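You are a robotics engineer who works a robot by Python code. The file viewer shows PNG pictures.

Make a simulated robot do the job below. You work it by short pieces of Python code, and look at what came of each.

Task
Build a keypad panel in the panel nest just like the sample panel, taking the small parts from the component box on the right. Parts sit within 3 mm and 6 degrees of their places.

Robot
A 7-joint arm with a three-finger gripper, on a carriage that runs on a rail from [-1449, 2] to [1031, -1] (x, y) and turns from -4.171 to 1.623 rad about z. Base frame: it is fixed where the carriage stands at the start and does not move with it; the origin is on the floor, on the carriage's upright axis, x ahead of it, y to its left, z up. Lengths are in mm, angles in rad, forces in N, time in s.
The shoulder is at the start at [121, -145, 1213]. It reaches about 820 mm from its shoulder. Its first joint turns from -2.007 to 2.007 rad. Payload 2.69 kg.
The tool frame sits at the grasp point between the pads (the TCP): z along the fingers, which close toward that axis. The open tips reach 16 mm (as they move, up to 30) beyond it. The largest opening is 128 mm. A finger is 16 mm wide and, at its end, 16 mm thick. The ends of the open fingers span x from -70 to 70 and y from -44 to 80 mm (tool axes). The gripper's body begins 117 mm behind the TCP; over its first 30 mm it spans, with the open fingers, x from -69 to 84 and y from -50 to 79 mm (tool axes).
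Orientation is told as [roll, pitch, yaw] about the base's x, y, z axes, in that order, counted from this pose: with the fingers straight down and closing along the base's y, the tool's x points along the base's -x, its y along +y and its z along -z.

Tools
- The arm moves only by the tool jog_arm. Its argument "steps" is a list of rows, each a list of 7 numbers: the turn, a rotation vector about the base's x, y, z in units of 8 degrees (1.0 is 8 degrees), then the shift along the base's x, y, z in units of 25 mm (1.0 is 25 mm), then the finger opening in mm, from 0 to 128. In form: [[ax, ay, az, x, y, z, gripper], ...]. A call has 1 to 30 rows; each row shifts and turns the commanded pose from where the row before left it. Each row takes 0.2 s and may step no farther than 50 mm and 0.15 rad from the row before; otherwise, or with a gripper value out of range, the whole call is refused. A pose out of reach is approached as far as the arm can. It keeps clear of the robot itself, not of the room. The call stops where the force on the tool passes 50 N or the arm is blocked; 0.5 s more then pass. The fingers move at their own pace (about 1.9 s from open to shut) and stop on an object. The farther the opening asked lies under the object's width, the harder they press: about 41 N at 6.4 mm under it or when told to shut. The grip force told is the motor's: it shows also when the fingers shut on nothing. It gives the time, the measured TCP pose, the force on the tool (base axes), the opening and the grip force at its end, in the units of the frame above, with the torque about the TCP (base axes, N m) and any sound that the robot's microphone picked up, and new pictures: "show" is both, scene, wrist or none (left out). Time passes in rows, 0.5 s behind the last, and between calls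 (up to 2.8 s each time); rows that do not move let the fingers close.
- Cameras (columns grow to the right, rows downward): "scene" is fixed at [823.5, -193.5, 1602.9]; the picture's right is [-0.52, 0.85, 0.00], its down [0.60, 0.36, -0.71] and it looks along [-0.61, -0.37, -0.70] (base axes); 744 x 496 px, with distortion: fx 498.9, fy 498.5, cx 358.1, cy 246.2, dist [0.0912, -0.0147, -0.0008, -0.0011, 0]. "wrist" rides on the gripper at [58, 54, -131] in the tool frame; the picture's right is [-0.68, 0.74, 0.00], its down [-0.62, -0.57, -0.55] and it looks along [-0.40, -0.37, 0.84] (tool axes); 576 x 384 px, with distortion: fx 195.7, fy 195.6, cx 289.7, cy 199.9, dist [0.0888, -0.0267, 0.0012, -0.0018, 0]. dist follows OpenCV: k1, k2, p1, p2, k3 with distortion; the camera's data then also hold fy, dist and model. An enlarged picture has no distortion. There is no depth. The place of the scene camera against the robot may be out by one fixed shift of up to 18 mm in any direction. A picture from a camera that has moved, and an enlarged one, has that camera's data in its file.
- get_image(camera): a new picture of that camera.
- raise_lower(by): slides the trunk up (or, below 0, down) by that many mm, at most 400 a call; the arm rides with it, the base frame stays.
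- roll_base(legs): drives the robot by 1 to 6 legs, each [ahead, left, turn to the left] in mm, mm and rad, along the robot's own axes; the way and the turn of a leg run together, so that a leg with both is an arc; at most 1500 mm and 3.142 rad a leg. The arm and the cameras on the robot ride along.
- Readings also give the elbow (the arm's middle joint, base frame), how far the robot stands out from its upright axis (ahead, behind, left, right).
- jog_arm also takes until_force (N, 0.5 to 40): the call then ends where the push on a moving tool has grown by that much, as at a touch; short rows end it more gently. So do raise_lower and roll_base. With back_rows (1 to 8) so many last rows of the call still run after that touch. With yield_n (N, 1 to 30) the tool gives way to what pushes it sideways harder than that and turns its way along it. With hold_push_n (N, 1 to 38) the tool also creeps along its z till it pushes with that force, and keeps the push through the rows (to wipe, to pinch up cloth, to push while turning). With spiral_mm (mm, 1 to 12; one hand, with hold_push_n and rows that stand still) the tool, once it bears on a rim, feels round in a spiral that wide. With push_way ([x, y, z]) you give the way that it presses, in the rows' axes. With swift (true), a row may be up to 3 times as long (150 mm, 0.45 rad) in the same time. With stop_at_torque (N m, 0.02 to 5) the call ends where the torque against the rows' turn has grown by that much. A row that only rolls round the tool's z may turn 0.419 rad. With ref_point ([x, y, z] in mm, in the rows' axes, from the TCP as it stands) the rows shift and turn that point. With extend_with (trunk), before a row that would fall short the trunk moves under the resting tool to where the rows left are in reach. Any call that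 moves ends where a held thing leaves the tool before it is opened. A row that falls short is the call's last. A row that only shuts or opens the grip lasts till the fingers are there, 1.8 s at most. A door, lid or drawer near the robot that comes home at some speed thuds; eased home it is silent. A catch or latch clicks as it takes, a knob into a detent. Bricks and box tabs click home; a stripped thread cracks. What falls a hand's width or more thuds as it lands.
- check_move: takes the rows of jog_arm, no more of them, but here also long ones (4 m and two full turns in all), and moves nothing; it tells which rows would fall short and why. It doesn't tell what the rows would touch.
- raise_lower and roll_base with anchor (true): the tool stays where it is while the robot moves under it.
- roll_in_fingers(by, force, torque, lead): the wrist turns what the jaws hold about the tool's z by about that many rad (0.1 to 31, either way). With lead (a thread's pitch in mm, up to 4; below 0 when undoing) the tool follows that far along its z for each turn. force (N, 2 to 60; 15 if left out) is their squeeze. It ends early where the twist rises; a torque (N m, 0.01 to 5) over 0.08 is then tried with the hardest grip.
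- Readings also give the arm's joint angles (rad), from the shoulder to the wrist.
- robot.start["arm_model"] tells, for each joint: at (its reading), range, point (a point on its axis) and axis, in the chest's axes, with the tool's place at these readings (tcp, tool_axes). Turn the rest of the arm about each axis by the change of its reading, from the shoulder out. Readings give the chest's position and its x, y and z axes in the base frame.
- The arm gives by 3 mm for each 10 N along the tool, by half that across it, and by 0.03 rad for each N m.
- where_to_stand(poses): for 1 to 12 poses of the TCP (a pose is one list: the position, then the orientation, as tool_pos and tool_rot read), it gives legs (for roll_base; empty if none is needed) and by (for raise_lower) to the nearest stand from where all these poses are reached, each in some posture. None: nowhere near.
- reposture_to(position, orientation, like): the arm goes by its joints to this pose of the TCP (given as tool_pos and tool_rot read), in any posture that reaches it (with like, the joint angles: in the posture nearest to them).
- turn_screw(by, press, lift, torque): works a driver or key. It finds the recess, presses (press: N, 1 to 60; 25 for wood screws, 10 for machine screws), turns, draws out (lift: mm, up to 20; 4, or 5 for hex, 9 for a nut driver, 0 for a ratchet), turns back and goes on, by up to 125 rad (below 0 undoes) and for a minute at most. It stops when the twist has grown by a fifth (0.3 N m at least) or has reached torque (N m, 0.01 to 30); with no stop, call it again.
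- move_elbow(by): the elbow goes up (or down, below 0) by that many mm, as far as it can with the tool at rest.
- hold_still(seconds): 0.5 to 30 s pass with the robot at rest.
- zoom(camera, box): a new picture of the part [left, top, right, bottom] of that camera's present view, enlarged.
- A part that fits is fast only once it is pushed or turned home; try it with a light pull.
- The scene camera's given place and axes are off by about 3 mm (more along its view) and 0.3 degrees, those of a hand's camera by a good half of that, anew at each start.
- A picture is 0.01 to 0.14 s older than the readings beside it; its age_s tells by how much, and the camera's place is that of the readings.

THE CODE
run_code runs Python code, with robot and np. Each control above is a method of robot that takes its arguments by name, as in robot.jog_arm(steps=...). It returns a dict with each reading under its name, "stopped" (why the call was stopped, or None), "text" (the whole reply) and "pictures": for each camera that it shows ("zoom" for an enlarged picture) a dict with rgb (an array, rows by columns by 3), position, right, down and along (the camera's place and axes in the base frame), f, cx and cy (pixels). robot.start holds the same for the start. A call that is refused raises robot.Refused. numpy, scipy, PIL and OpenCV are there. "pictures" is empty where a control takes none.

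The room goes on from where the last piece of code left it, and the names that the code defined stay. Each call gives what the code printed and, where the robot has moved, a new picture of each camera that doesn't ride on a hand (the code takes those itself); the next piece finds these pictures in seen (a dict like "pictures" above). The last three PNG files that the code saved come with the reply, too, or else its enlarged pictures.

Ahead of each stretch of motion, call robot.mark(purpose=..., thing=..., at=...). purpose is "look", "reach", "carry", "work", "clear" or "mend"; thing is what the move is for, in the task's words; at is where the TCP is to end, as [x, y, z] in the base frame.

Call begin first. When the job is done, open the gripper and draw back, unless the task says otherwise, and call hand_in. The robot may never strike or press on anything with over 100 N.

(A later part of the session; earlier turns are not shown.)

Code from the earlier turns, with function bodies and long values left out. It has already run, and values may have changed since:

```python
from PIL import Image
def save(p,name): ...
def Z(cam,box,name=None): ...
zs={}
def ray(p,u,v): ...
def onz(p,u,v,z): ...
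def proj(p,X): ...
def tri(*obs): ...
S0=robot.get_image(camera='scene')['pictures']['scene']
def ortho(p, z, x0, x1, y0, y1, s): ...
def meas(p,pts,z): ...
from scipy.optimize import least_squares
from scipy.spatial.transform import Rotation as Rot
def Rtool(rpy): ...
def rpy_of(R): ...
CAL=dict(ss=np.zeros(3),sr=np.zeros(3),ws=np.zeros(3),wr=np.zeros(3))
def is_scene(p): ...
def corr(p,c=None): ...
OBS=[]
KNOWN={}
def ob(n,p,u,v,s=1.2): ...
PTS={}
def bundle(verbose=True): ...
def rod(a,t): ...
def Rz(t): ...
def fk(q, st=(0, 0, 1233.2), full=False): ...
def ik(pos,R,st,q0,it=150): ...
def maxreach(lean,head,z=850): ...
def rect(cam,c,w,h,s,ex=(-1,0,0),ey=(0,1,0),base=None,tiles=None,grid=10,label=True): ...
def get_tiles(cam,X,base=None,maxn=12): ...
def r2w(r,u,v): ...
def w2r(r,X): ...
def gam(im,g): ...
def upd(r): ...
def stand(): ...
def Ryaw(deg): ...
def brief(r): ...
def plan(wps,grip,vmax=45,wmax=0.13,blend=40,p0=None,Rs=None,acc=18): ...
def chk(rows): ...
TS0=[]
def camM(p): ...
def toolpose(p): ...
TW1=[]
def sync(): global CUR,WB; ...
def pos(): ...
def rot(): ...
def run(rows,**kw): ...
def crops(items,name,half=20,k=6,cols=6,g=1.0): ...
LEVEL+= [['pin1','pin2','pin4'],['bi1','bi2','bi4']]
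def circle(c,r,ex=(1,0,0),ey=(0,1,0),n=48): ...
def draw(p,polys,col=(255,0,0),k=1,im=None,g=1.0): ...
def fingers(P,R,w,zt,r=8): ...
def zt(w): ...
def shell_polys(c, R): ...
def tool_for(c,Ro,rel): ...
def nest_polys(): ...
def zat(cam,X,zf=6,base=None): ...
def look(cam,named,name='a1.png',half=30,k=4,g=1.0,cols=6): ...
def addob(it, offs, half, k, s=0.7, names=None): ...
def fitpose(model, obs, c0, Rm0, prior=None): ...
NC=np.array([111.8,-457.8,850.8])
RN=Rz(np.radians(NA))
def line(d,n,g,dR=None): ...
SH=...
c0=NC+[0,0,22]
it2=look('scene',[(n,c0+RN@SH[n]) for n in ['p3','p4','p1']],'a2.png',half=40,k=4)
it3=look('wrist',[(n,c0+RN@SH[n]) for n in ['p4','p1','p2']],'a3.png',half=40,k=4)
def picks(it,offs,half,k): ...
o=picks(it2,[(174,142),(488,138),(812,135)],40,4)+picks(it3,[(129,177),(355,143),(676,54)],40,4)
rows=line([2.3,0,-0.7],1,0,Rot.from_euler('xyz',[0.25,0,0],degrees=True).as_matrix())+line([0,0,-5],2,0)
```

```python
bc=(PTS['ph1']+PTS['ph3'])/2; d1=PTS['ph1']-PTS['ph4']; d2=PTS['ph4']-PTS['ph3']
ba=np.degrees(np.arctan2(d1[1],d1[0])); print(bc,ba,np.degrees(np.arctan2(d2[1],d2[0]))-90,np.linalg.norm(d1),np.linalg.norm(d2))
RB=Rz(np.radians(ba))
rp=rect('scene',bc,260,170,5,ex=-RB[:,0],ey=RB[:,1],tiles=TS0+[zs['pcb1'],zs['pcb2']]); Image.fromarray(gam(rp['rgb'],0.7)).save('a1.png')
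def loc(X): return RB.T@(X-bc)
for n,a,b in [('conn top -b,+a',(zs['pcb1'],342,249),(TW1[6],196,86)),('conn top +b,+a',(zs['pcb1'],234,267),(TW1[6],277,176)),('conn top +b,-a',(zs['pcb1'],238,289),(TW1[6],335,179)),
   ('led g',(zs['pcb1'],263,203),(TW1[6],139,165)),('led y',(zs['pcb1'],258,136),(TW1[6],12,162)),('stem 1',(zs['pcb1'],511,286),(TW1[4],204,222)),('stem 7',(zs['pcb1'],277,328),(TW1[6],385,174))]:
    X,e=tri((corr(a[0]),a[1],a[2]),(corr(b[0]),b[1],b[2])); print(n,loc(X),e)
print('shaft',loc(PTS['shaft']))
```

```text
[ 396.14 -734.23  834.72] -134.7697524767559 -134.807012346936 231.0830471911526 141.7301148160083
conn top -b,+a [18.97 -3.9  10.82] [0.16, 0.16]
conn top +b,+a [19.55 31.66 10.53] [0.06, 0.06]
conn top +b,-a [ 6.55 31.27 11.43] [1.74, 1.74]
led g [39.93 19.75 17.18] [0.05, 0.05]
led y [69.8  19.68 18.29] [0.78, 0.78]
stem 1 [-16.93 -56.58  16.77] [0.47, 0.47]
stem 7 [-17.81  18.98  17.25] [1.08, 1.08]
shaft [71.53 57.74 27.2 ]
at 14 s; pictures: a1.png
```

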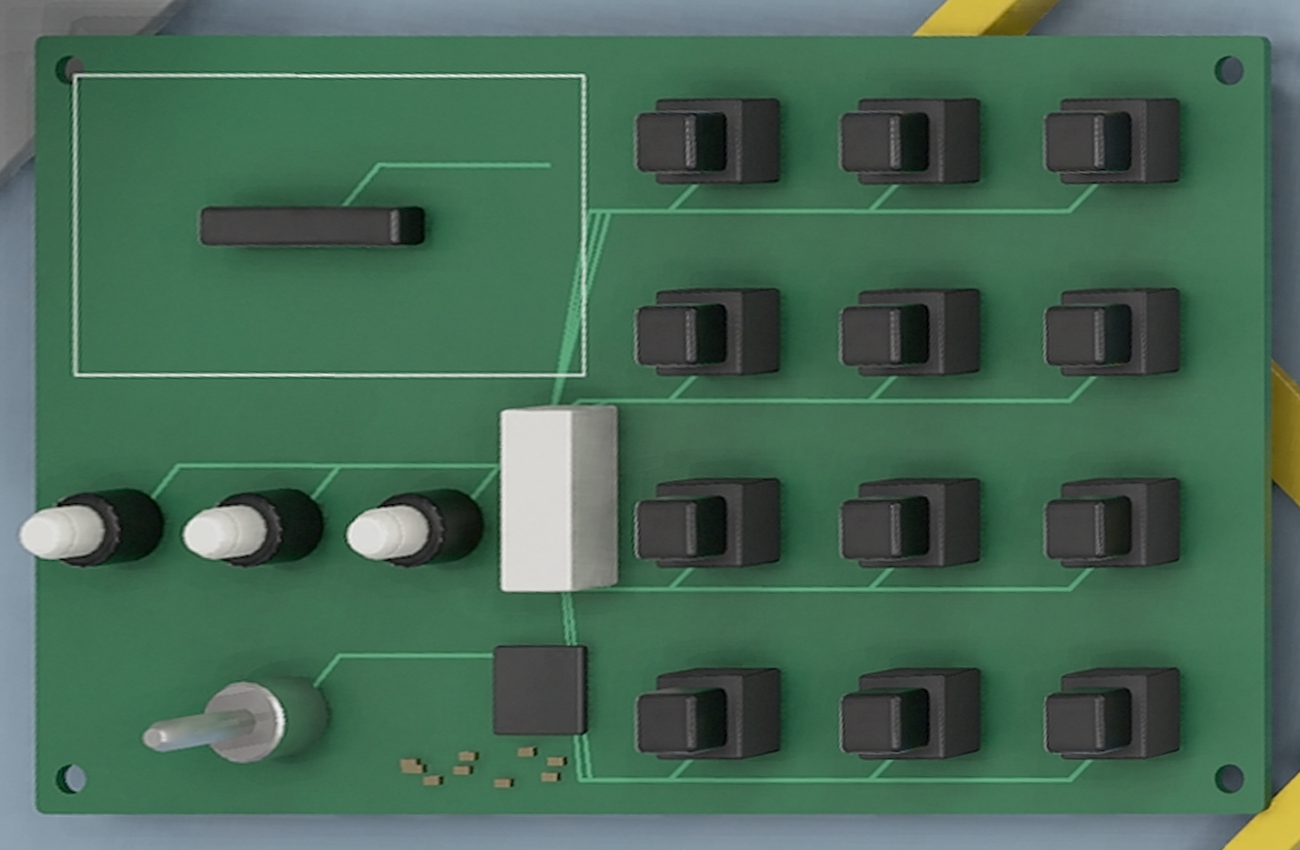

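```python
ps=dict(S0); ps.pop('dist'); ps.pop('fy'); ps.update(f=1396.8,cx=491.3,cy=433.4)
for n,a,b in [('plate TR',(405,37),(85,262)),('panel TR',(443,82),(143,228)),('panel BR',(543,258),(263,75)),('panel BL',(368,443),(431,200)),('panel TL',(229,250),(367,347)),('plate TL',(166,219),(350,386))]:
    print(n,*tri((corr(ps),*a),(corr(zs['w2']),*b)))
print('base L back',onz(corr(ps),193,415,826),'L front',onz(corr(ps),345,485,826),'R front',onz(corr(zs['w2']),253,55,826),'R back',onz(corr(zs['w2']),181,125,826),'plate BL',onz(corr(ps),340,474,832))
gB=bc+RB@np.array([-11.5,0,0]); gB[2]=834.7+2+zt(62); print(gB,zt(62))
for yaw in [15.2,-104.8,-224.8]:
    for cz in [1235,1150]:
        q,e,ea=ik(gB,Ryaw(yaw),(404,-1.571,cz),[0,0,1.1,0.9,-0.4,1.3,-2.4-np.radians(yaw)],400); print(yaw,cz,q,e,ea)
for lean in [0,3,6]:
    print(lean,robot.where_to_stand(poses=[[float(v) for v in gB]+[float(v) for v in rpy_of(rod(np.array([1.,0,0]),-np.radians(lean))@Ryaw(-104.8))]])['text'])
```

```text
plate TR [ -35.57 -811.08 1022.93] [0.61, 0.61]
panel TR [ -19.23 -763.73 1003.59] [0.62, 0.62]
panel BR [ -19.28 -664.83  861.76] [0.36, 0.36]
panel BL [ 240.71 -666.19  855.62] [1.77, 1.77]
panel TL [ 248.48 -769.74 1001.33] [1.01, 1.01]
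plate TL [ 264.21 -809.79 1023.4 ] [0.34, 0.34]
base L back [ 263.31 -825.07  826.  ] L front [ 262.78 -675.88  826.  ] R front [ -36.46 -677.14  826.  ] R back [ -38.14 -822.24  826.  ] plate BL [ 259.76 -682.18  832.  ]
[ 404.24 -726.07  864.1 ] 27.4
15.2 1235 [-0.04  0.05  1.47  0.62 -0.34  1.24 -2.19] 0.008792461908459608 2.895112684511172e-05
15.2 1150 [-0.05  0.06  1.24  0.76 -0.38  1.34 -2.23] 0.003980366001280724 1.1624356028879718e-05
-104.8 1235 [-0.04  0.05  1.47  0.62 -0.34  1.24 -0.1 ] 0.009174469662022774 3.016211937383956e-05
-104.8 1150 [-0.05  0.06  1.24  0.76 -0.38  1.34 -0.13] 0.004413464634682537 1.2973467143530185e-05
-224.8 1235 [-0.04  0.05  1.47  0.62 -0.34  1.24  2.  ] 0.009096061501078752 2.9914108192279038e-05
-224.8 1150 [-0.05  0.06  1.24  0.76 -0.38  1.34  1.96] 0.004313750586448221 1.2656476063802907e-05
0 legs: None
by: None
3 legs: [[375.9, -0.3, 0.0], [0.0, 0.0, -1.047]]
by: 0.0
6 legs: [[375.9, -0.3, 0.0], [0.0, 0.0, -1.047]]
by: -100.0
at 14 s; pictures: scene
```

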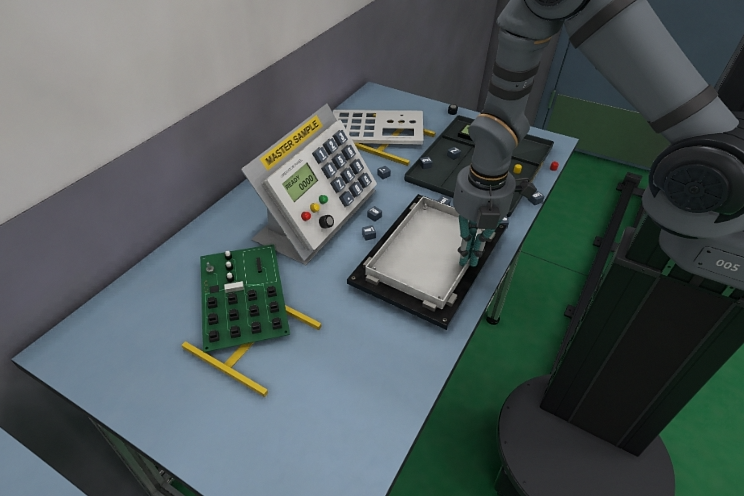

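```python
robot.mark(purpose='clear',thing='base shell in the panel nest',at=[111.0,-470.0,1040.0])
rows=[[0]*6+[32]]+plan([(pos()+[0,0,45],None),([111,-470,1040],Ryaw(-60))],[32,74],blend=25)
chk(rows); r=run(rows)
Image.fromarray(draw(WB,shell_polys(NC+[0,0,22],RN)+nest_polys(),k=2)).save('a1.png')
```

```text
13 rows: every row is in reach
t 17.1 stop None pos [114.3, -470.8, 1039.3] rot [  0.4    0.06 -59.64] F [0.3, 0.1, -0.6] T [0.0, -0.01, -0.02] w 73.1 g 0.0 
 q [0.798, 0.934, 0.539, 1.843, -0.225, 0.89, -0.929] base [-0.8, -2.2, -0.002] chest 1235.1
 >> joints allow a turn about the tool's z of: [4.014, -2.269]
 true [ 112.37 -470.56 1039.03] [  0.39   0.01 -59.68]
at 17 s; pictures: scene, a1.png
```

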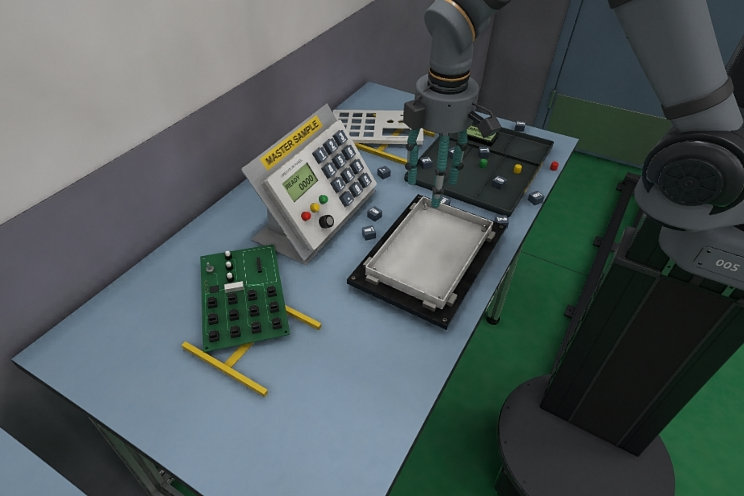

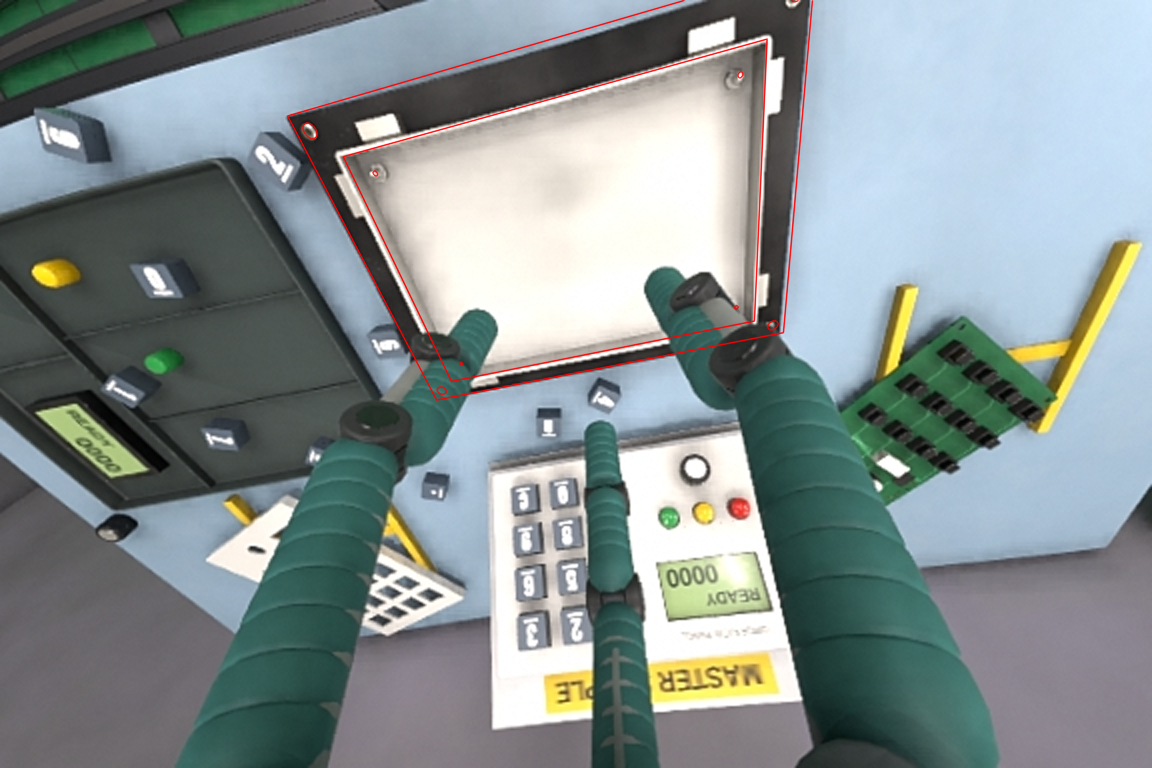

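```python
c0=NC+[0,0,22]
it2=look('scene',[(n,c0+RN@SH[n]) for n in ['p3','p4','p1','p2']],'a2.png',half=40,k=4)
it3=look('wrist',[(n,c0+RN@SH[n]) for n in ['p3','p4','p2']]+[(n,PTS[n]) for n in ['ns2','ns3','ns4','ph3','cvr']],'a3.png',half=40,k=4,cols=4)
```

```text
at 17 s; pictures: a2.png, a3.png
```

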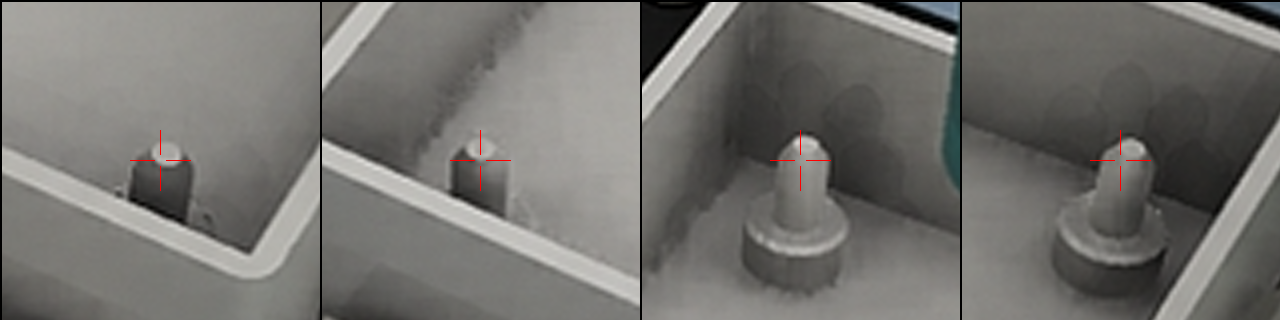

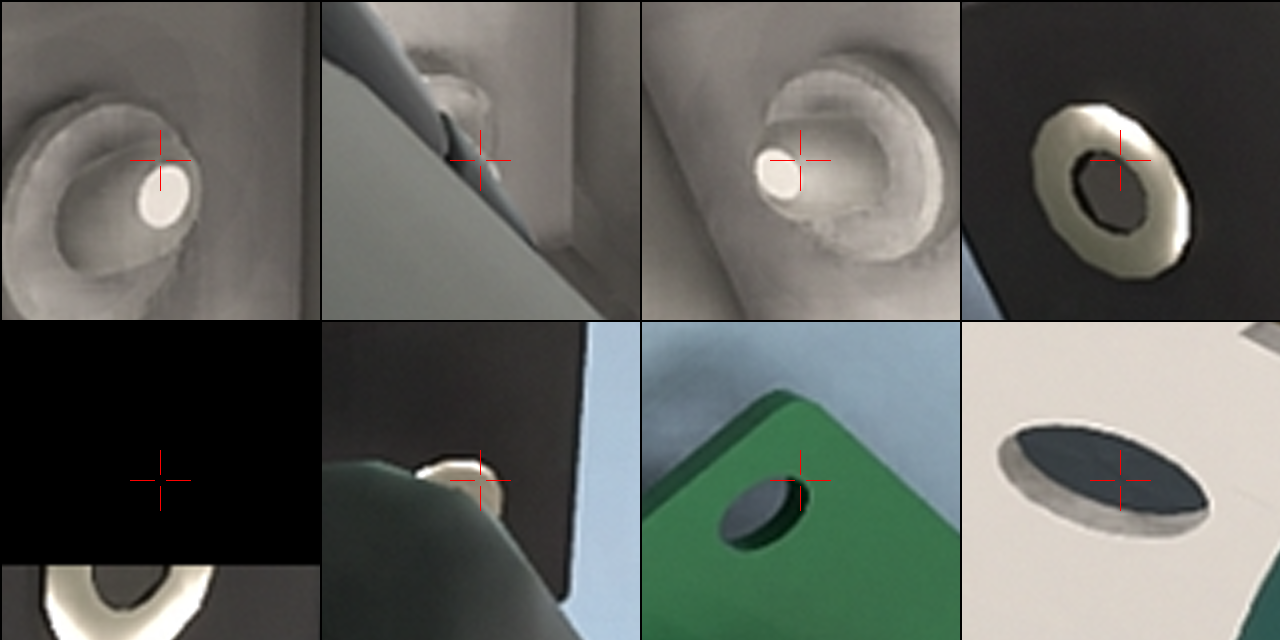

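```python
addob(it2,[(166,153),(480,149),(806,144),(1131,147)],40,4,names=['np3','np4','np1','np2'])
addob(it3,[(163,196),None,(776,174),(1110,191),None,None,(765,513),(1104,481)],40,4,names=['np3','np4','np2','ns2','ns3','ns4','ph3','cvr'])
LEVEL.append(['np2','np3'])
bundle()
KEY0={'1':(-322,-504),'2':(-80,-366),'3':(-197,-617),'4':(108,-610),'5':(-492,-462),'6':(-202,-325),'7':(-276,-572),'8':(45,-631),'9':(-68,-507),'0':(-214,-423),'.':(-103,-693)}
TW2={k:zat('wrist',[x,y,839]) for k,(x,y) in KEY0.items() if k not in '5'}
for k,X in dict(disp=[-392,-548,840],knob=[-465,-665,835],green=[-262,-482,838],yellow=[-283,-400,838]).items(): TW2[k]=zat('wrist',X,5)
TWs=[Z('wrist',b) for b in [[235,215,355,295],[235,285,355,365],[300,215,420,295],[300,285,420,365]]]
```

```text
cal [ 2.66 -6.38 -2.29 -1.96 -1.76 -1.2  -0.89 -2.41  1.9  -3.29  1.31 -1.82] 
sd  [0.86 1.54 1.6  1.04 1.46 0.93 0.38 0.8  1.06 1.11 0.81 0.74] cost 18.03993172070576
bc1 [ 369.75 -523.75  844.49] [[-0.1, 0.9], [-1.0, -0.9]]
bc2 [ 362.09 -357.58  844.43] [[0.3, -0.6], [0.5, 1.2]]
bc4 [ 625.49 -512.24  844.46] [[0.7, 0.5], [-1.6, 2.7]]
bi1 [ 369.15 -523.98  842.66] [[-0.1, -0.1], [-0.2, 0.5]]
bi2 [ 361.75 -359.27  842.62] [[0.2, -0.1], [-0.2, -0.4]]
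bi4 [ 623.93 -512.51  842.61] [[-0.6, 0.3], [0.3, 0.5]]
cvg [-317.3  -789.13  840.8 ] [[0.0, 0.1], [-0.1, 0.1]]
cvk [-363.85 -776.69  840.86] [[0.2, 0.3], [-0.3, 0.4]]
cvr [-344.85 -730.    843.95] [[2.3, 0.2], [-0.3, -0.8], [0.4, 0.3]]
cvy [-330.87 -759.95  842.35] [[0.1, 0.1], [-0.2, 0.2]]
hp1 [  -4.2  -529.53  879.7 ] [[-0.0, -0.4], [0.1, -0.0]]
hp4 [ 227.87 -528.19  879.02] [[-0.1, -0.1], [0.1, -0.1]]
k0 [-212.77 -422.74  841.15] [[-0.0, 1.6], [-0.8, -0.1]]
k3 [-195.55 -615.85  841.13] [[0.7, -0.1], [-0.2, 0.9]]
k7 [-273.25 -570.19  841.13] [[0.8, -0.3], [-0.2, 0.8]]
nc1 [ -48.55 -566.76  849.95] [[-0.1, 1.2], [-0.6, -0.2]]
nc2 [ -49.19 -347.94  849.94] [[-0.6, 0.5], [-0.0, -0.5]]
nc3 [ 269.04 -347.94  849.93] [[0.7, 0.1], [-0.6, 1.1]]
nc4 [ 270.04 -566.14  849.91] [[0.3, -0.6], [0.6, 1.4]]
np2 [  -5.4  -385.93  867.17] [[0.2, 1.0], [-0.1, 0.3]]
np3 [ 226.08 -386.25  867.04] [[-0.5, -0.5], [-0.0, -0.3]]
ns1 [ -40.18 -557.83  851.36] [[-0.5, -1.3], [-2.7, -0.5], [0.3, -0.1]]
ns2 [ -39.72 -357.56  851.26] [[0.3, 0.5], [0.3, -0.3], [0.0, 0.2]]
ns3 [ 259.19 -357.36  851.06] [[1.3, -0.7], [-0.9, -0.3], [0.1, 0.4]]
ns4 [ 260.15 -556.9   851.24] [[-0.0, 0.1], [-0.1, -0.1]]
ph1 [ 363.59 -865.56  834.18] [[0.1, 0.0], [0.0, -0.1]]
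ph3 [ 425.39 -602.38  832.99] [[-0.2, -0.1], [-0.5, -0.0], [-0.0, -0.5]]
ph4 [ 526.14 -701.95  833.31] [[-0.0, -0.5], [0.4, -0.1]]
pin1 [ 379.95 -511.97  835.78] [[0.1, -0.1], [-0.1, -0.2]]
pin2 [ 373.74 -370.33  835.77] [[0.1, -0.0], [-0.1, -0.1]]
pin4 [ 611.82 -501.81  835.76] [[-0.6, 0.3], [0.3, 0.5]]
shaft [ 385.21 -825.24  860.91] [[-0.1, -0.0], [-0.0, 0.1]]
t1 [ -27.65 -354.06 1121.  ] [[-0.6, 0.4]]
t2 [  34.6  -461.94 1121.03] [[-0.8, 0.5]]
t3 [ -90.25 -462.14 1121.43] [[-0.7, 0.9]]
at 17 s; pictures: 170_zoom.png, 171_zoom.png, 172_zoom.png
```

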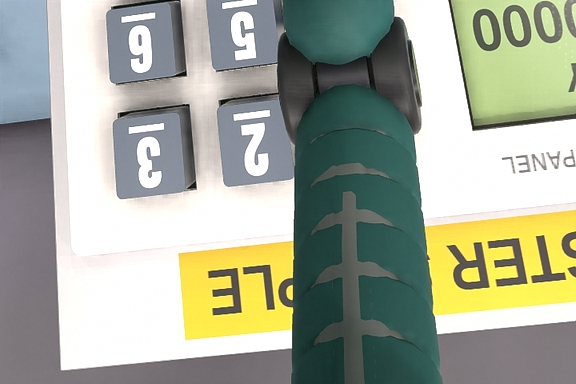

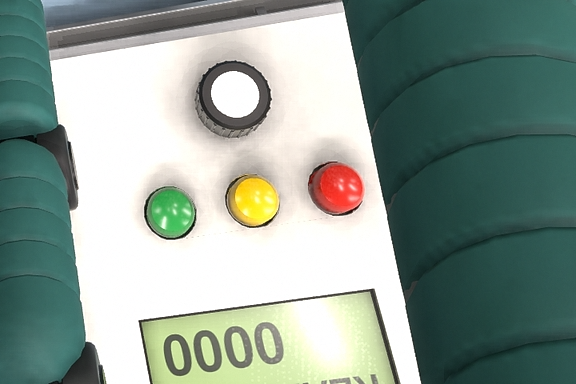

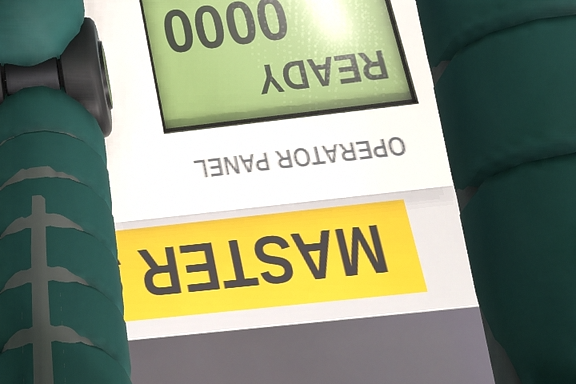

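```python
bc=(PTS['ph1']+PTS['ph3'])/2; gB=bc+RB@np.array([-11.5,0,0]); gB[2]=863.5
robot.mark(purpose='reach',thing='circuit board',at=[float(v) for v in gB])
r=upd(robot.roll_base(legs=[[110,0,0],[0,0,-1.571]],anchor=True)); brief(r); sync(); print(pos(),np.degrees(rpy_of(rot())))
```

```text
t 32.4 stop None pos [112.9, -470.3, 1039.4] rot [  0.57  -0.06 -60.16] F [-0.1, -0.1, -0.1] T [-0.05, 0.04, 0.02] w 73.1 g 0.0 
 q [-0.274, 0.435, 0.283, 2.321, -0.145, 0.628, -0.859] base [110.7, 1.5, -1.57] chest 1235.0
[ 111.81 -470.48 1039.01] [  0.52  -0.07 -60.05]
at 32 s; pictures: scene
```

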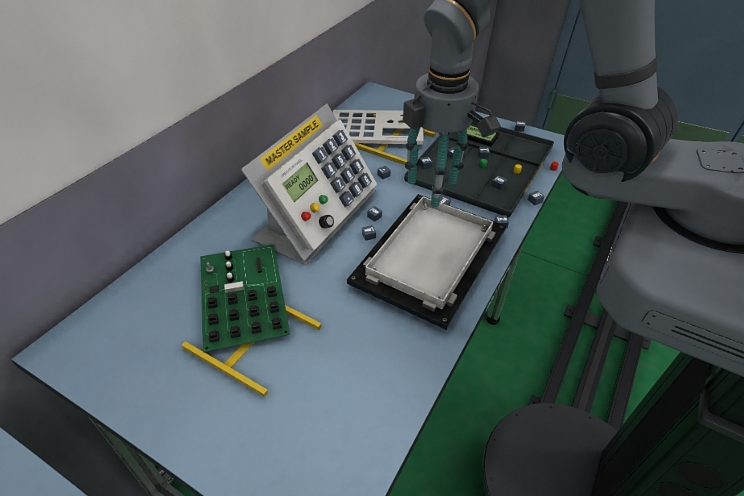

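```python
r=upd(robot.roll_base(legs=[[0,292,0]])); brief(r)
r=upd(robot.raise_lower(by=-80)); brief(r); sync(); print(pos(),np.degrees(rpy_of(rot())))
yB=ba+30  # a finger along the board's +a
print(yB,gB)
rows=plan([(gB+[0,12,75],Ryaw(yB)),(gB,None)],74,blend=30); chk(rows)
```

```text
t 34.8 stop None pos [407.3, -470.6, 1037.6] rot [  0.57  -0.11 -59.82] F [0.0, 0.8, -0.1] T [0.02, -0.01, 0.02] w 73.1 g 0.1 
 q [-0.274, 0.435, 0.283, 2.321, -0.143, 0.628, -0.859] base [402.0, -2.1, -1.566] chest 1237.1
t 36.3 stop None pos [406.7, -470.7, 958.9] rot [  0.57  -0.11 -59.7 ] F [0.9, -0.6, 0.2] T [0.02, -0.02, -0.02] w 73.1 g 0.0 
 q [-0.269, 0.426, 0.281, 2.323, -0.145, 0.63, -0.855] base [402.4, -2.1, -1.566] chest 1157.0
[ 405.96 -471.45  959.28] [  0.55  -0.17 -59.62]
-104.76975247675591 [ 402.59 -725.81  863.5 ]
10 rows: every row is in reach
at 36 s; pictures: scene
```

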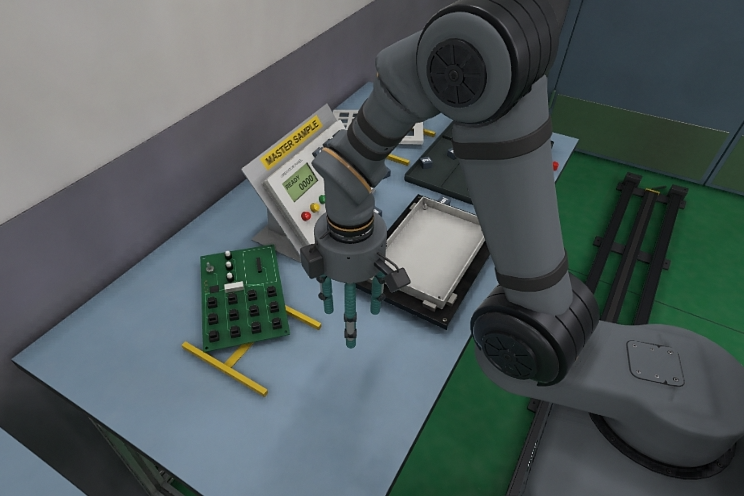

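```python
rows=plan([(gB+[0,5,60],Ryaw(yB)),(gB+[0,0,32],None)],74,blend=40,vmax=40,acc=14); r=run(rows)
SWX=[-17.6,-57.6,-97.6]; SWY=[-57,-19,19,57]
def box(c,hx,hy,z): return np.array([[c[0]-hx,c[1]-hy,z],[c[0]+hx,c[1]-hy,z],[c[0]+hx,c[1]+hy,z],[c[0]-hx,c[1]+hy,z],[c[0]-hx,c[1]-hy,z]])
def pcb_polys(c,R):
    L=[box((0,0),122.8,77.6,0),box((12.9,13.9),6.6,17.8,11),box((63.9,-39.8),51,30.1,0)]
    L+=[circle([sx*115.6,sy*70.8,0],3) for sx in(-1,1) for sy in(-1,1)]
    for a in SWX:
        for b in SWY: L+=[box((a,b),8.5,8.5,10),box((a,b),5.5,5.5,17)]
    return [c+P@R.T for P in L]
Image.fromarray(draw(WB,pcb_polys(bc,RB),k=2)).save('a1.png')
zz=zat('wrist',bc+RB@np.array([-10,0,5]),3); im=draw(zz,pcb_polys(bc,RB),k=2); P,R=CUR
im=draw(zz,fingers(P-[0,0,P[2]-863.5],R,74,zt(74)),(0,255,255),2,im); Image.fromarray(im).save('a2.png')
```

```text
t 38.6 stop None pos [402.9, -724.5, 895.5] rot [   0.17    0.34 -104.97] F [0.4, 0.2, -0.2] T [0.0, -0.02, 0.01] w 73.1 g 0.1 
 q [-0.103, 0.138, 1.196, 0.756, -0.4, 1.415, -0.178] base [402.4, -2.1, -1.566] chest 1157.0
 >> joints allow a turn about the tool's z of: [3.316, -2.793]
 true [ 402.68 -724.44  896.08] [   0.1     0.23 -104.83]
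at 39 s; pictures: scene, a1.png, a2.png
```

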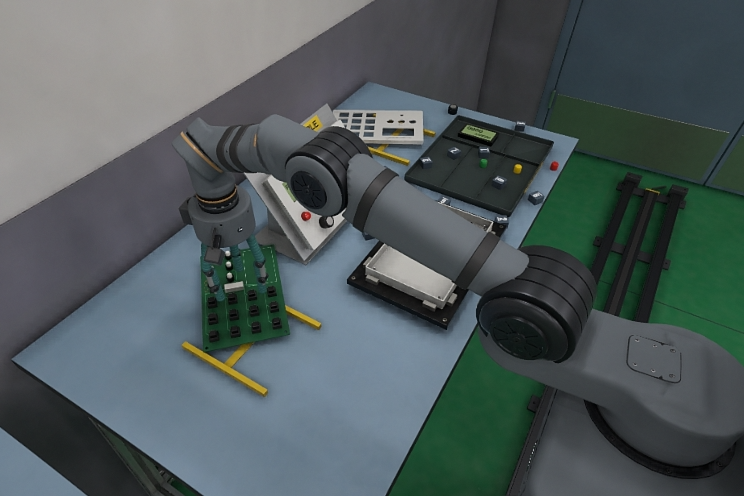

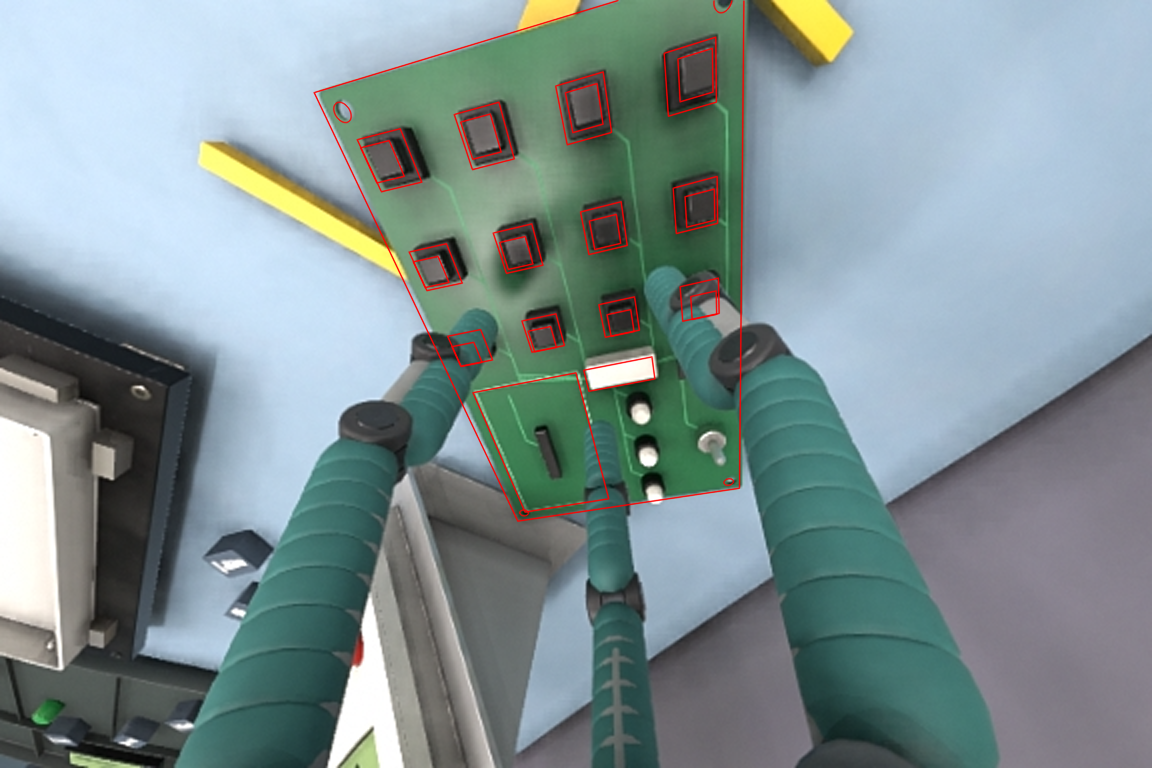

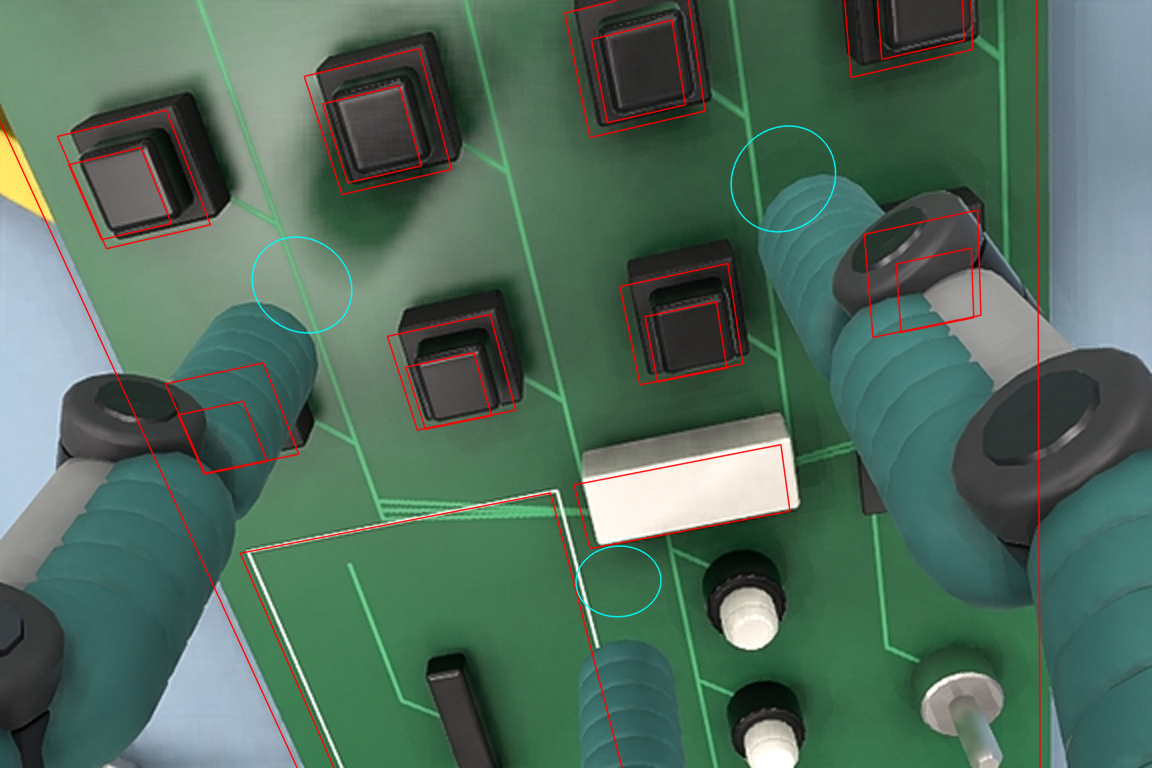

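```python
ph2=bc+RB@np.array([115.6,-70.8,0])
it3=look('wrist',[('ph1',PTS['ph1']),('ph2',ph2),('ph3',PTS['ph3']),('ph4',PTS['ph4']),('ns4',PTS['ns4']),('shaft',PTS['shaft'])],'a3.png',half=50,k=3,cols=3,g=0.7)
rp=rect('wrist',bc,260,170,5,ex=-RB[:,0],ey=RB[:,1],base=WB); TWP=rp['tiles']; Image.fromarray(gam(rp['rgb'],0.7)).save('a1.png')
```

```text
at 39 s; pictures: a3.png, a1.png
```

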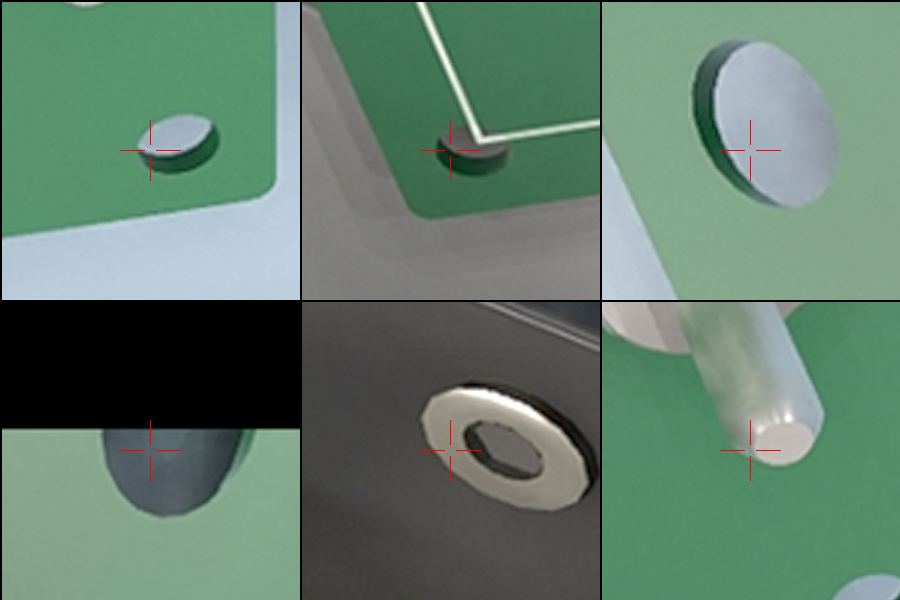

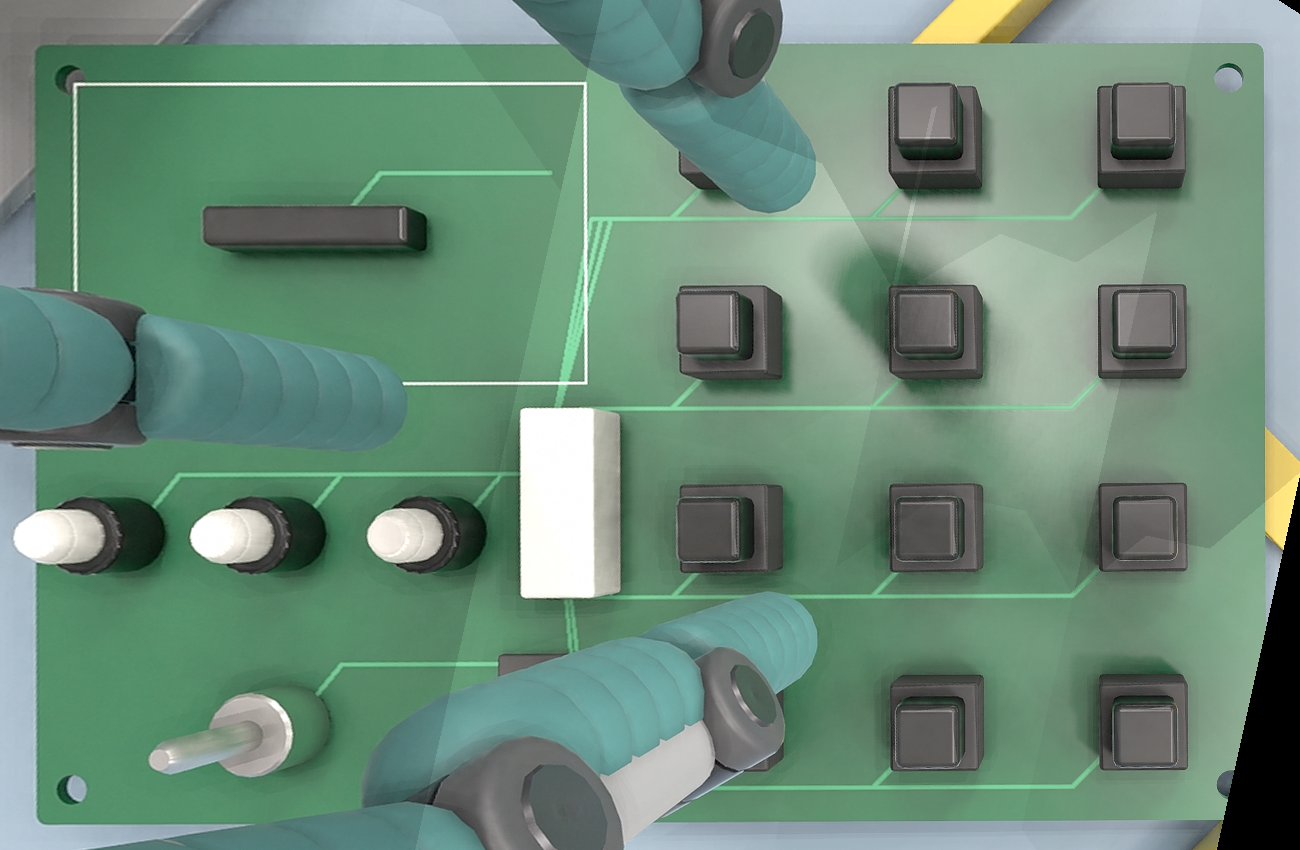

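```python
addob(it3,[(177,143),(473,151),(764,123),None,(504,449),(783,444)],50,3)
ob('ph2',zs['pcb1'],512.6,39.3,0.7)
LEVEL.append(['np2','np3'])
VIEW={}
def vkey(p): return tuple(np.round(p['position'],1))+tuple(np.round(p['along'],3))
def corr(p,c=None,V=None):
    c=c or CAL; V=VIEW if V is None else V
    q=dict(p); M=camM(p)
    if is_scene(p):
        q['position']=np.array(p['position'])+c['ss']; M=M@Rot.from_rotvec(c['sr']).as_matrix()
    else:
        q['position']=np.array(p['position'])+M@c['ws']; M=M@Rot.from_rotvec(c['wr']).as_matrix()
        v=V.get(vkey(p))
        if v is not None:
            q['position']=q['position']+v[:3]; M=Rot.from_rotvec(v[3:]*1e-3).as_matrix()@M
    q['right'],q['down'],q['along']=M.T
    return q
def bundle(verbose=True,sv=(0.6,0.6,0.4,1.0,1.0,1.0),show=None):
    names=sorted({o[0] for o in OBS if sum(q[0]==o[0] for q in OBS)>1 or o[0] in KNOWN})
    X0=[PTS[n] if n in PTS else KNOWN[n][0] if n in KNOWN else tri(*[(corr(o[1]),o[2],o[3]) for o in OBS if o[0]==n])[0] for n in names]
    idx={n:i for i,n in enumerate(names)}; O=[o for o in OBS if o[0] in idx]
    vk=list(dict.fromkeys(vkey(o[1]) for o in O if not is_scene(o[1]))); nv=len(vk)
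    grp={}
    for n,p,u,v,s in O:
        g=grp.setdefault('s' if is_scene(p) else vkey(p),dict(p=dict(position=p['position'],right=p['right'],down=p['down'],along=p['along']),i=[],xy=[],w=[]))
        g['i'].append(idx[n]); g['xy'].append([(u-p['cx'])/p['f'],(v-p['cy'])/p['f']]); g['w'].append(p['f']/s)
    def un(x): return dict(ss=x[0:3],sr=x[3:6]*1e-3,ws=x[6:9],wr=x[9:12]*1e-3),dict(zip(vk,x[12:12+6*nv].reshape(-1,6))),x[12+6*nv:].reshape(-1,3)
    def res(x):
        c,V,X=un(x); r=[c['ss']/12,c['sr']/0.004,c['ws']/1.7,c['wr']/0.003]+[v/np.array(sv) for v in V.values()]
        for g in grp.values():
            q=corr(g['p'],c,V); Y=(X[g['i']]-q['position'])@np.stack([q['right'],q['down'],q['along']],1)
            r.append(((Y[:,:2]/Y[:,2:]-np.array(g['xy']))*np.array(g['w'])[:,None]).ravel())
        for n,(K,s) in KNOWN.items(): r.append((X[idx[n]]-K)/s)
        for L in LEVEL:
            z=np.array([X[idx[n],2] for n in L if n in idx]); r.append((z-z.mean())/0.2)
        return np.concatenate(r)
    x0=np.concatenate([CAL['ss'],CAL['sr']*1e3,CAL['ws'],CAL['wr']*1e3]+[VIEW.get(k,np.zeros(6)) for k in vk]+[np.ravel(X0)])
    s=least_squares(res,x0,loss='soft_l1',max_nfev=60); c,V,X=un(s.x); CAL.update(c); VIEW.update(V)
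    for n in names: PTS[n]=X[idx[n]]
    if verbose:
        sd=np.sqrt(np.diag(np.linalg.inv(s.jac.T@s.jac)))
        print('cal',s.x[:12],'\nsd ',sd[:12],'cost',s.cost)
        for k in vk: print('view',k[:3],V[k])
        for n in names:
            if show is None or n[:2] in show: print(n,X[idx[n]],[np.round(proj(corr(p),X[idx[n]])[0]-[u,v],1).tolist() for m,p,u,v,_ in O if m==n])
bundle(show=['ns','ph','np','sh','cv'])
```

```text
cal [ 1.94 -6.47 -2.83 -1.55 -2.87  0.34 -1.29 -1.02  2.06 -2.64  0.75 -0.05] 
sd  [1.27 1.62 1.64 1.16 1.48 1.12 0.61 0.88 1.   1.35 1.1  1.33] cost 12.06487291052211
view (np.float64(-85.4), np.float64(-372.9), np.float64(1267.5)) [-0.49 -0.09  0.09 -0.17  0.4  -0.13]
view (np.float64(432.0), np.float64(-302.0), np.float64(1050.7)) [ 0.05 -0.19  0.19 -0.25 -0.18 -0.18]
view (np.float64(54.6), np.float64(-323.8), np.float64(1034.5)) [ 0.2   0.02 -0.38  0.45 -0.23 -0.09]
view (np.float64(128.5), np.float64(-393.8), np.float64(1170.4)) [ 0.69  0.01 -0.07 -0.08 -0.3   2.87]
view (np.float64(469.0), np.float64(-682.4), np.float64(1027.4)) [-0.21  0.23 -0.    0.1   0.3  -0.57]
cvg [-319.   -790.97  839.79] [[-0.0, -0.0], [0.0, -0.0]]
cvk [-365.86 -778.63  839.64] [[0.1, 0.2], [-0.2, 0.3]]
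cvr [-346.61 -733.    842.3 ] [[-0.1, 0.3], [0.0, 0.1], [-0.1, 0.0]]
cvy [-332.64 -761.78  841.25] [[0.0, 0.0], [-0.1, 0.1]]
np2 [  -5.21 -387.03  867.28] [[0.3, 0.1], [0.1, 0.1]]
np3 [ 226.51 -387.14  867.27] [[-0.2, -0.1], [-0.0, -0.1]]
ns1 [ -39.8  -558.66  851.24] [[-0.4, -0.6], [-0.4, -0.2], [0.1, -0.1]]
ns2 [ -39.66 -358.65  851.19] [[0.6, -0.3], [0.2, -0.2], [0.1, 0.1]]
ns3 [ 259.97 -358.63  851.2 ] [[0.2, 0.2], [0.2, -0.1], [-0.1, 0.0]]
ns4 [ 259.96 -558.54  851.13] [[-1.2, -0.3], [0.0, -0.5], [-0.1, 0.0]]
ph1 [ 363.24 -866.75  834.63] [[0.2, 0.0], [0.2, 0.0], [0.0, 0.3]]
ph2 [ 262.32 -767.26  834.28] [[-0.0, -0.1], [-0.0, -0.1], [-0.0, -0.1]]
ph3 [ 425.6  -602.86  834.18] [[-0.1, 0.1], [0.3, 0.1], [0.1, -0.2], [0.1, 0.0]]
ph4 [ 526.01 -702.93  834.12] [[-0.0, -0.5], [0.4, -0.1]]
shaft [ 384.89 -826.55  861.38] [[-0.2, -0.0], [-0.4, 0.0], [-0.1, -0.2]]
at 39 s; pictures: none, as the robot has not moved
```

```python
bc=np.mean([PTS[n] for n in ['ph1','ph2','ph3','ph4']],0); d1=PTS['ph1']-PTS['ph4']+PTS['ph2']-PTS['ph3']
ba=np.degrees(np.arctan2(d1[1],d1[0])); RB=Rz(np.radians(ba)); yB=ba+30
gB=bc+RB@np.array([-11.7,0.0,0]); gB[2]=bc[2]+2+27.4; print(bc,ba,gB)
rows=plan([(gB,Ryaw(yB))],74,vmax=14,acc=7)
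r=run(rows,until_force=8)
if not r['stopped']: r=run([[0]*6+[54]])
P,R=CUR
zz=zat('wrist',bc+RB@np.array([-10,0,5]),3); im=draw(zz,pcb_polys(bc,RB),k=2); Image.fromarray(im).save('a2.png')
```

```text
[ 394.29 -734.95  834.3 ] -134.8100457951856 [ 402.54 -726.65  863.7 ]
t 40.4 stop None pos [402.6, -726.6, 862.4] rot [  -0.11   -0.06 -104.91] F [0.4, 0.0, 0.7] T [0.0, 0.0, 0.02] w 73.1 g 0.1 
 q [-0.11, 0.147, 1.26, 0.75, -0.379, 1.332, -0.145] base [402.4, -2.1, -1.566] chest 1157.0
 >> joints allow a turn about the tool's z of: [3.316, -2.793]
 true [ 402.92 -726.61  862.74] [  -0.18   -0.16 -104.85]
t 41.9 stop None pos [402.5, -726.8, 863.6] rot [  -0.06    0.   -104.74] F [-0.7, -0.7, 3.0] T [0.04, 0.06, 0.0] w 60.0 g 38.7 
 q [-0.108, 0.145, 1.26, 0.749, -0.375, 1.335, -0.15] base [402.4, -2.1, -1.566] chest 1157.0
 >> mean force: [0.14, -0.17, 1.44] | joints allow a turn about the tool's z of: [3.316, -2.793]
 true [ 402.34 -726.33  863.82] [  -0.14   -0.07 -104.86]
at 42 s; pictures: scene, a2.png
```

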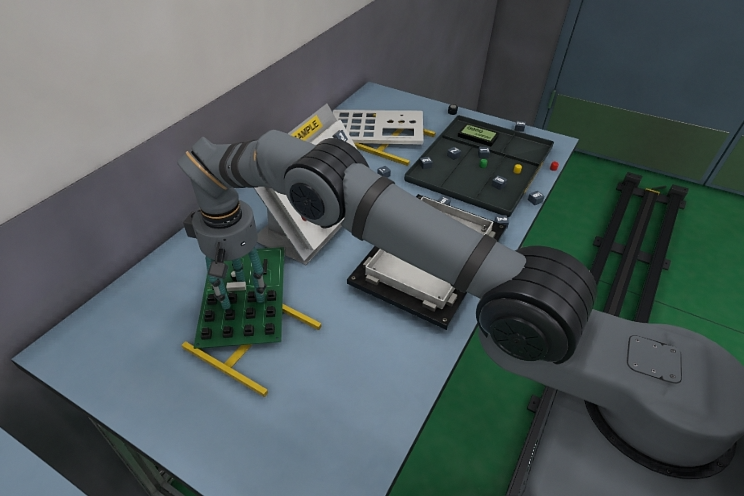

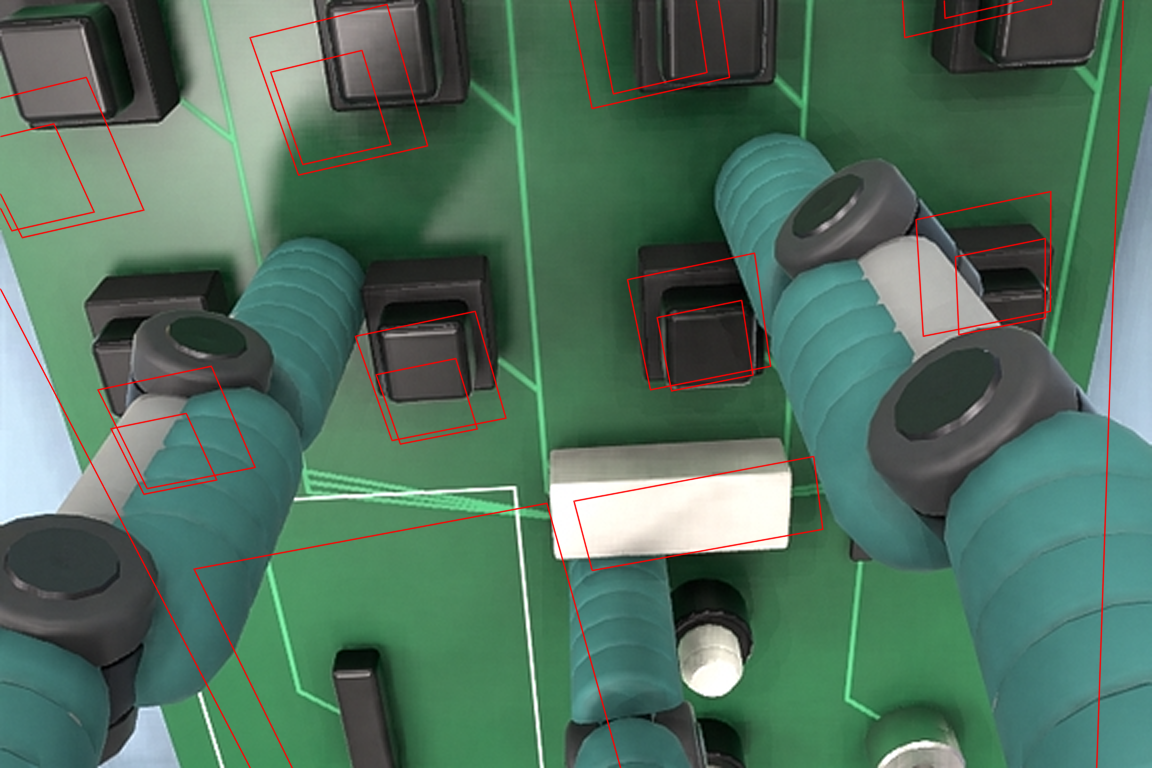

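```python
PM={'ph1':np.array([115.6,70.8,0]),'ph2':np.array([115.6,-70.8,0]),'ph3':np.array([-115.6,-70.8,0]),'ph4':np.array([-115.6,70.8,0])}
for n in PM: print(n,RB.T@(PTS[n]-bc))
sync()
RB2=Rz(np.radians(ba-9)); bc2=bc+RB@np.array([-2,-3,0])
rp=rect('wrist',bc2,290,200,4,ex=-RB2[:,0],ey=RB2[:,1],base=WB); Image.fromarray(gam(rp['rgb'],0.7)).save('a1.png')
zz=Z('scene',[175,235,330,365],'a2.png')
```

```text
ph1 [115.39  70.86   0.33]
ph2 [115.93 -70.86  -0.02]
ph3 [-115.78  -70.88   -0.12]
ph4 [-115.54   70.88   -0.18]
at 42 s; pictures: a1.png, a2.png
```

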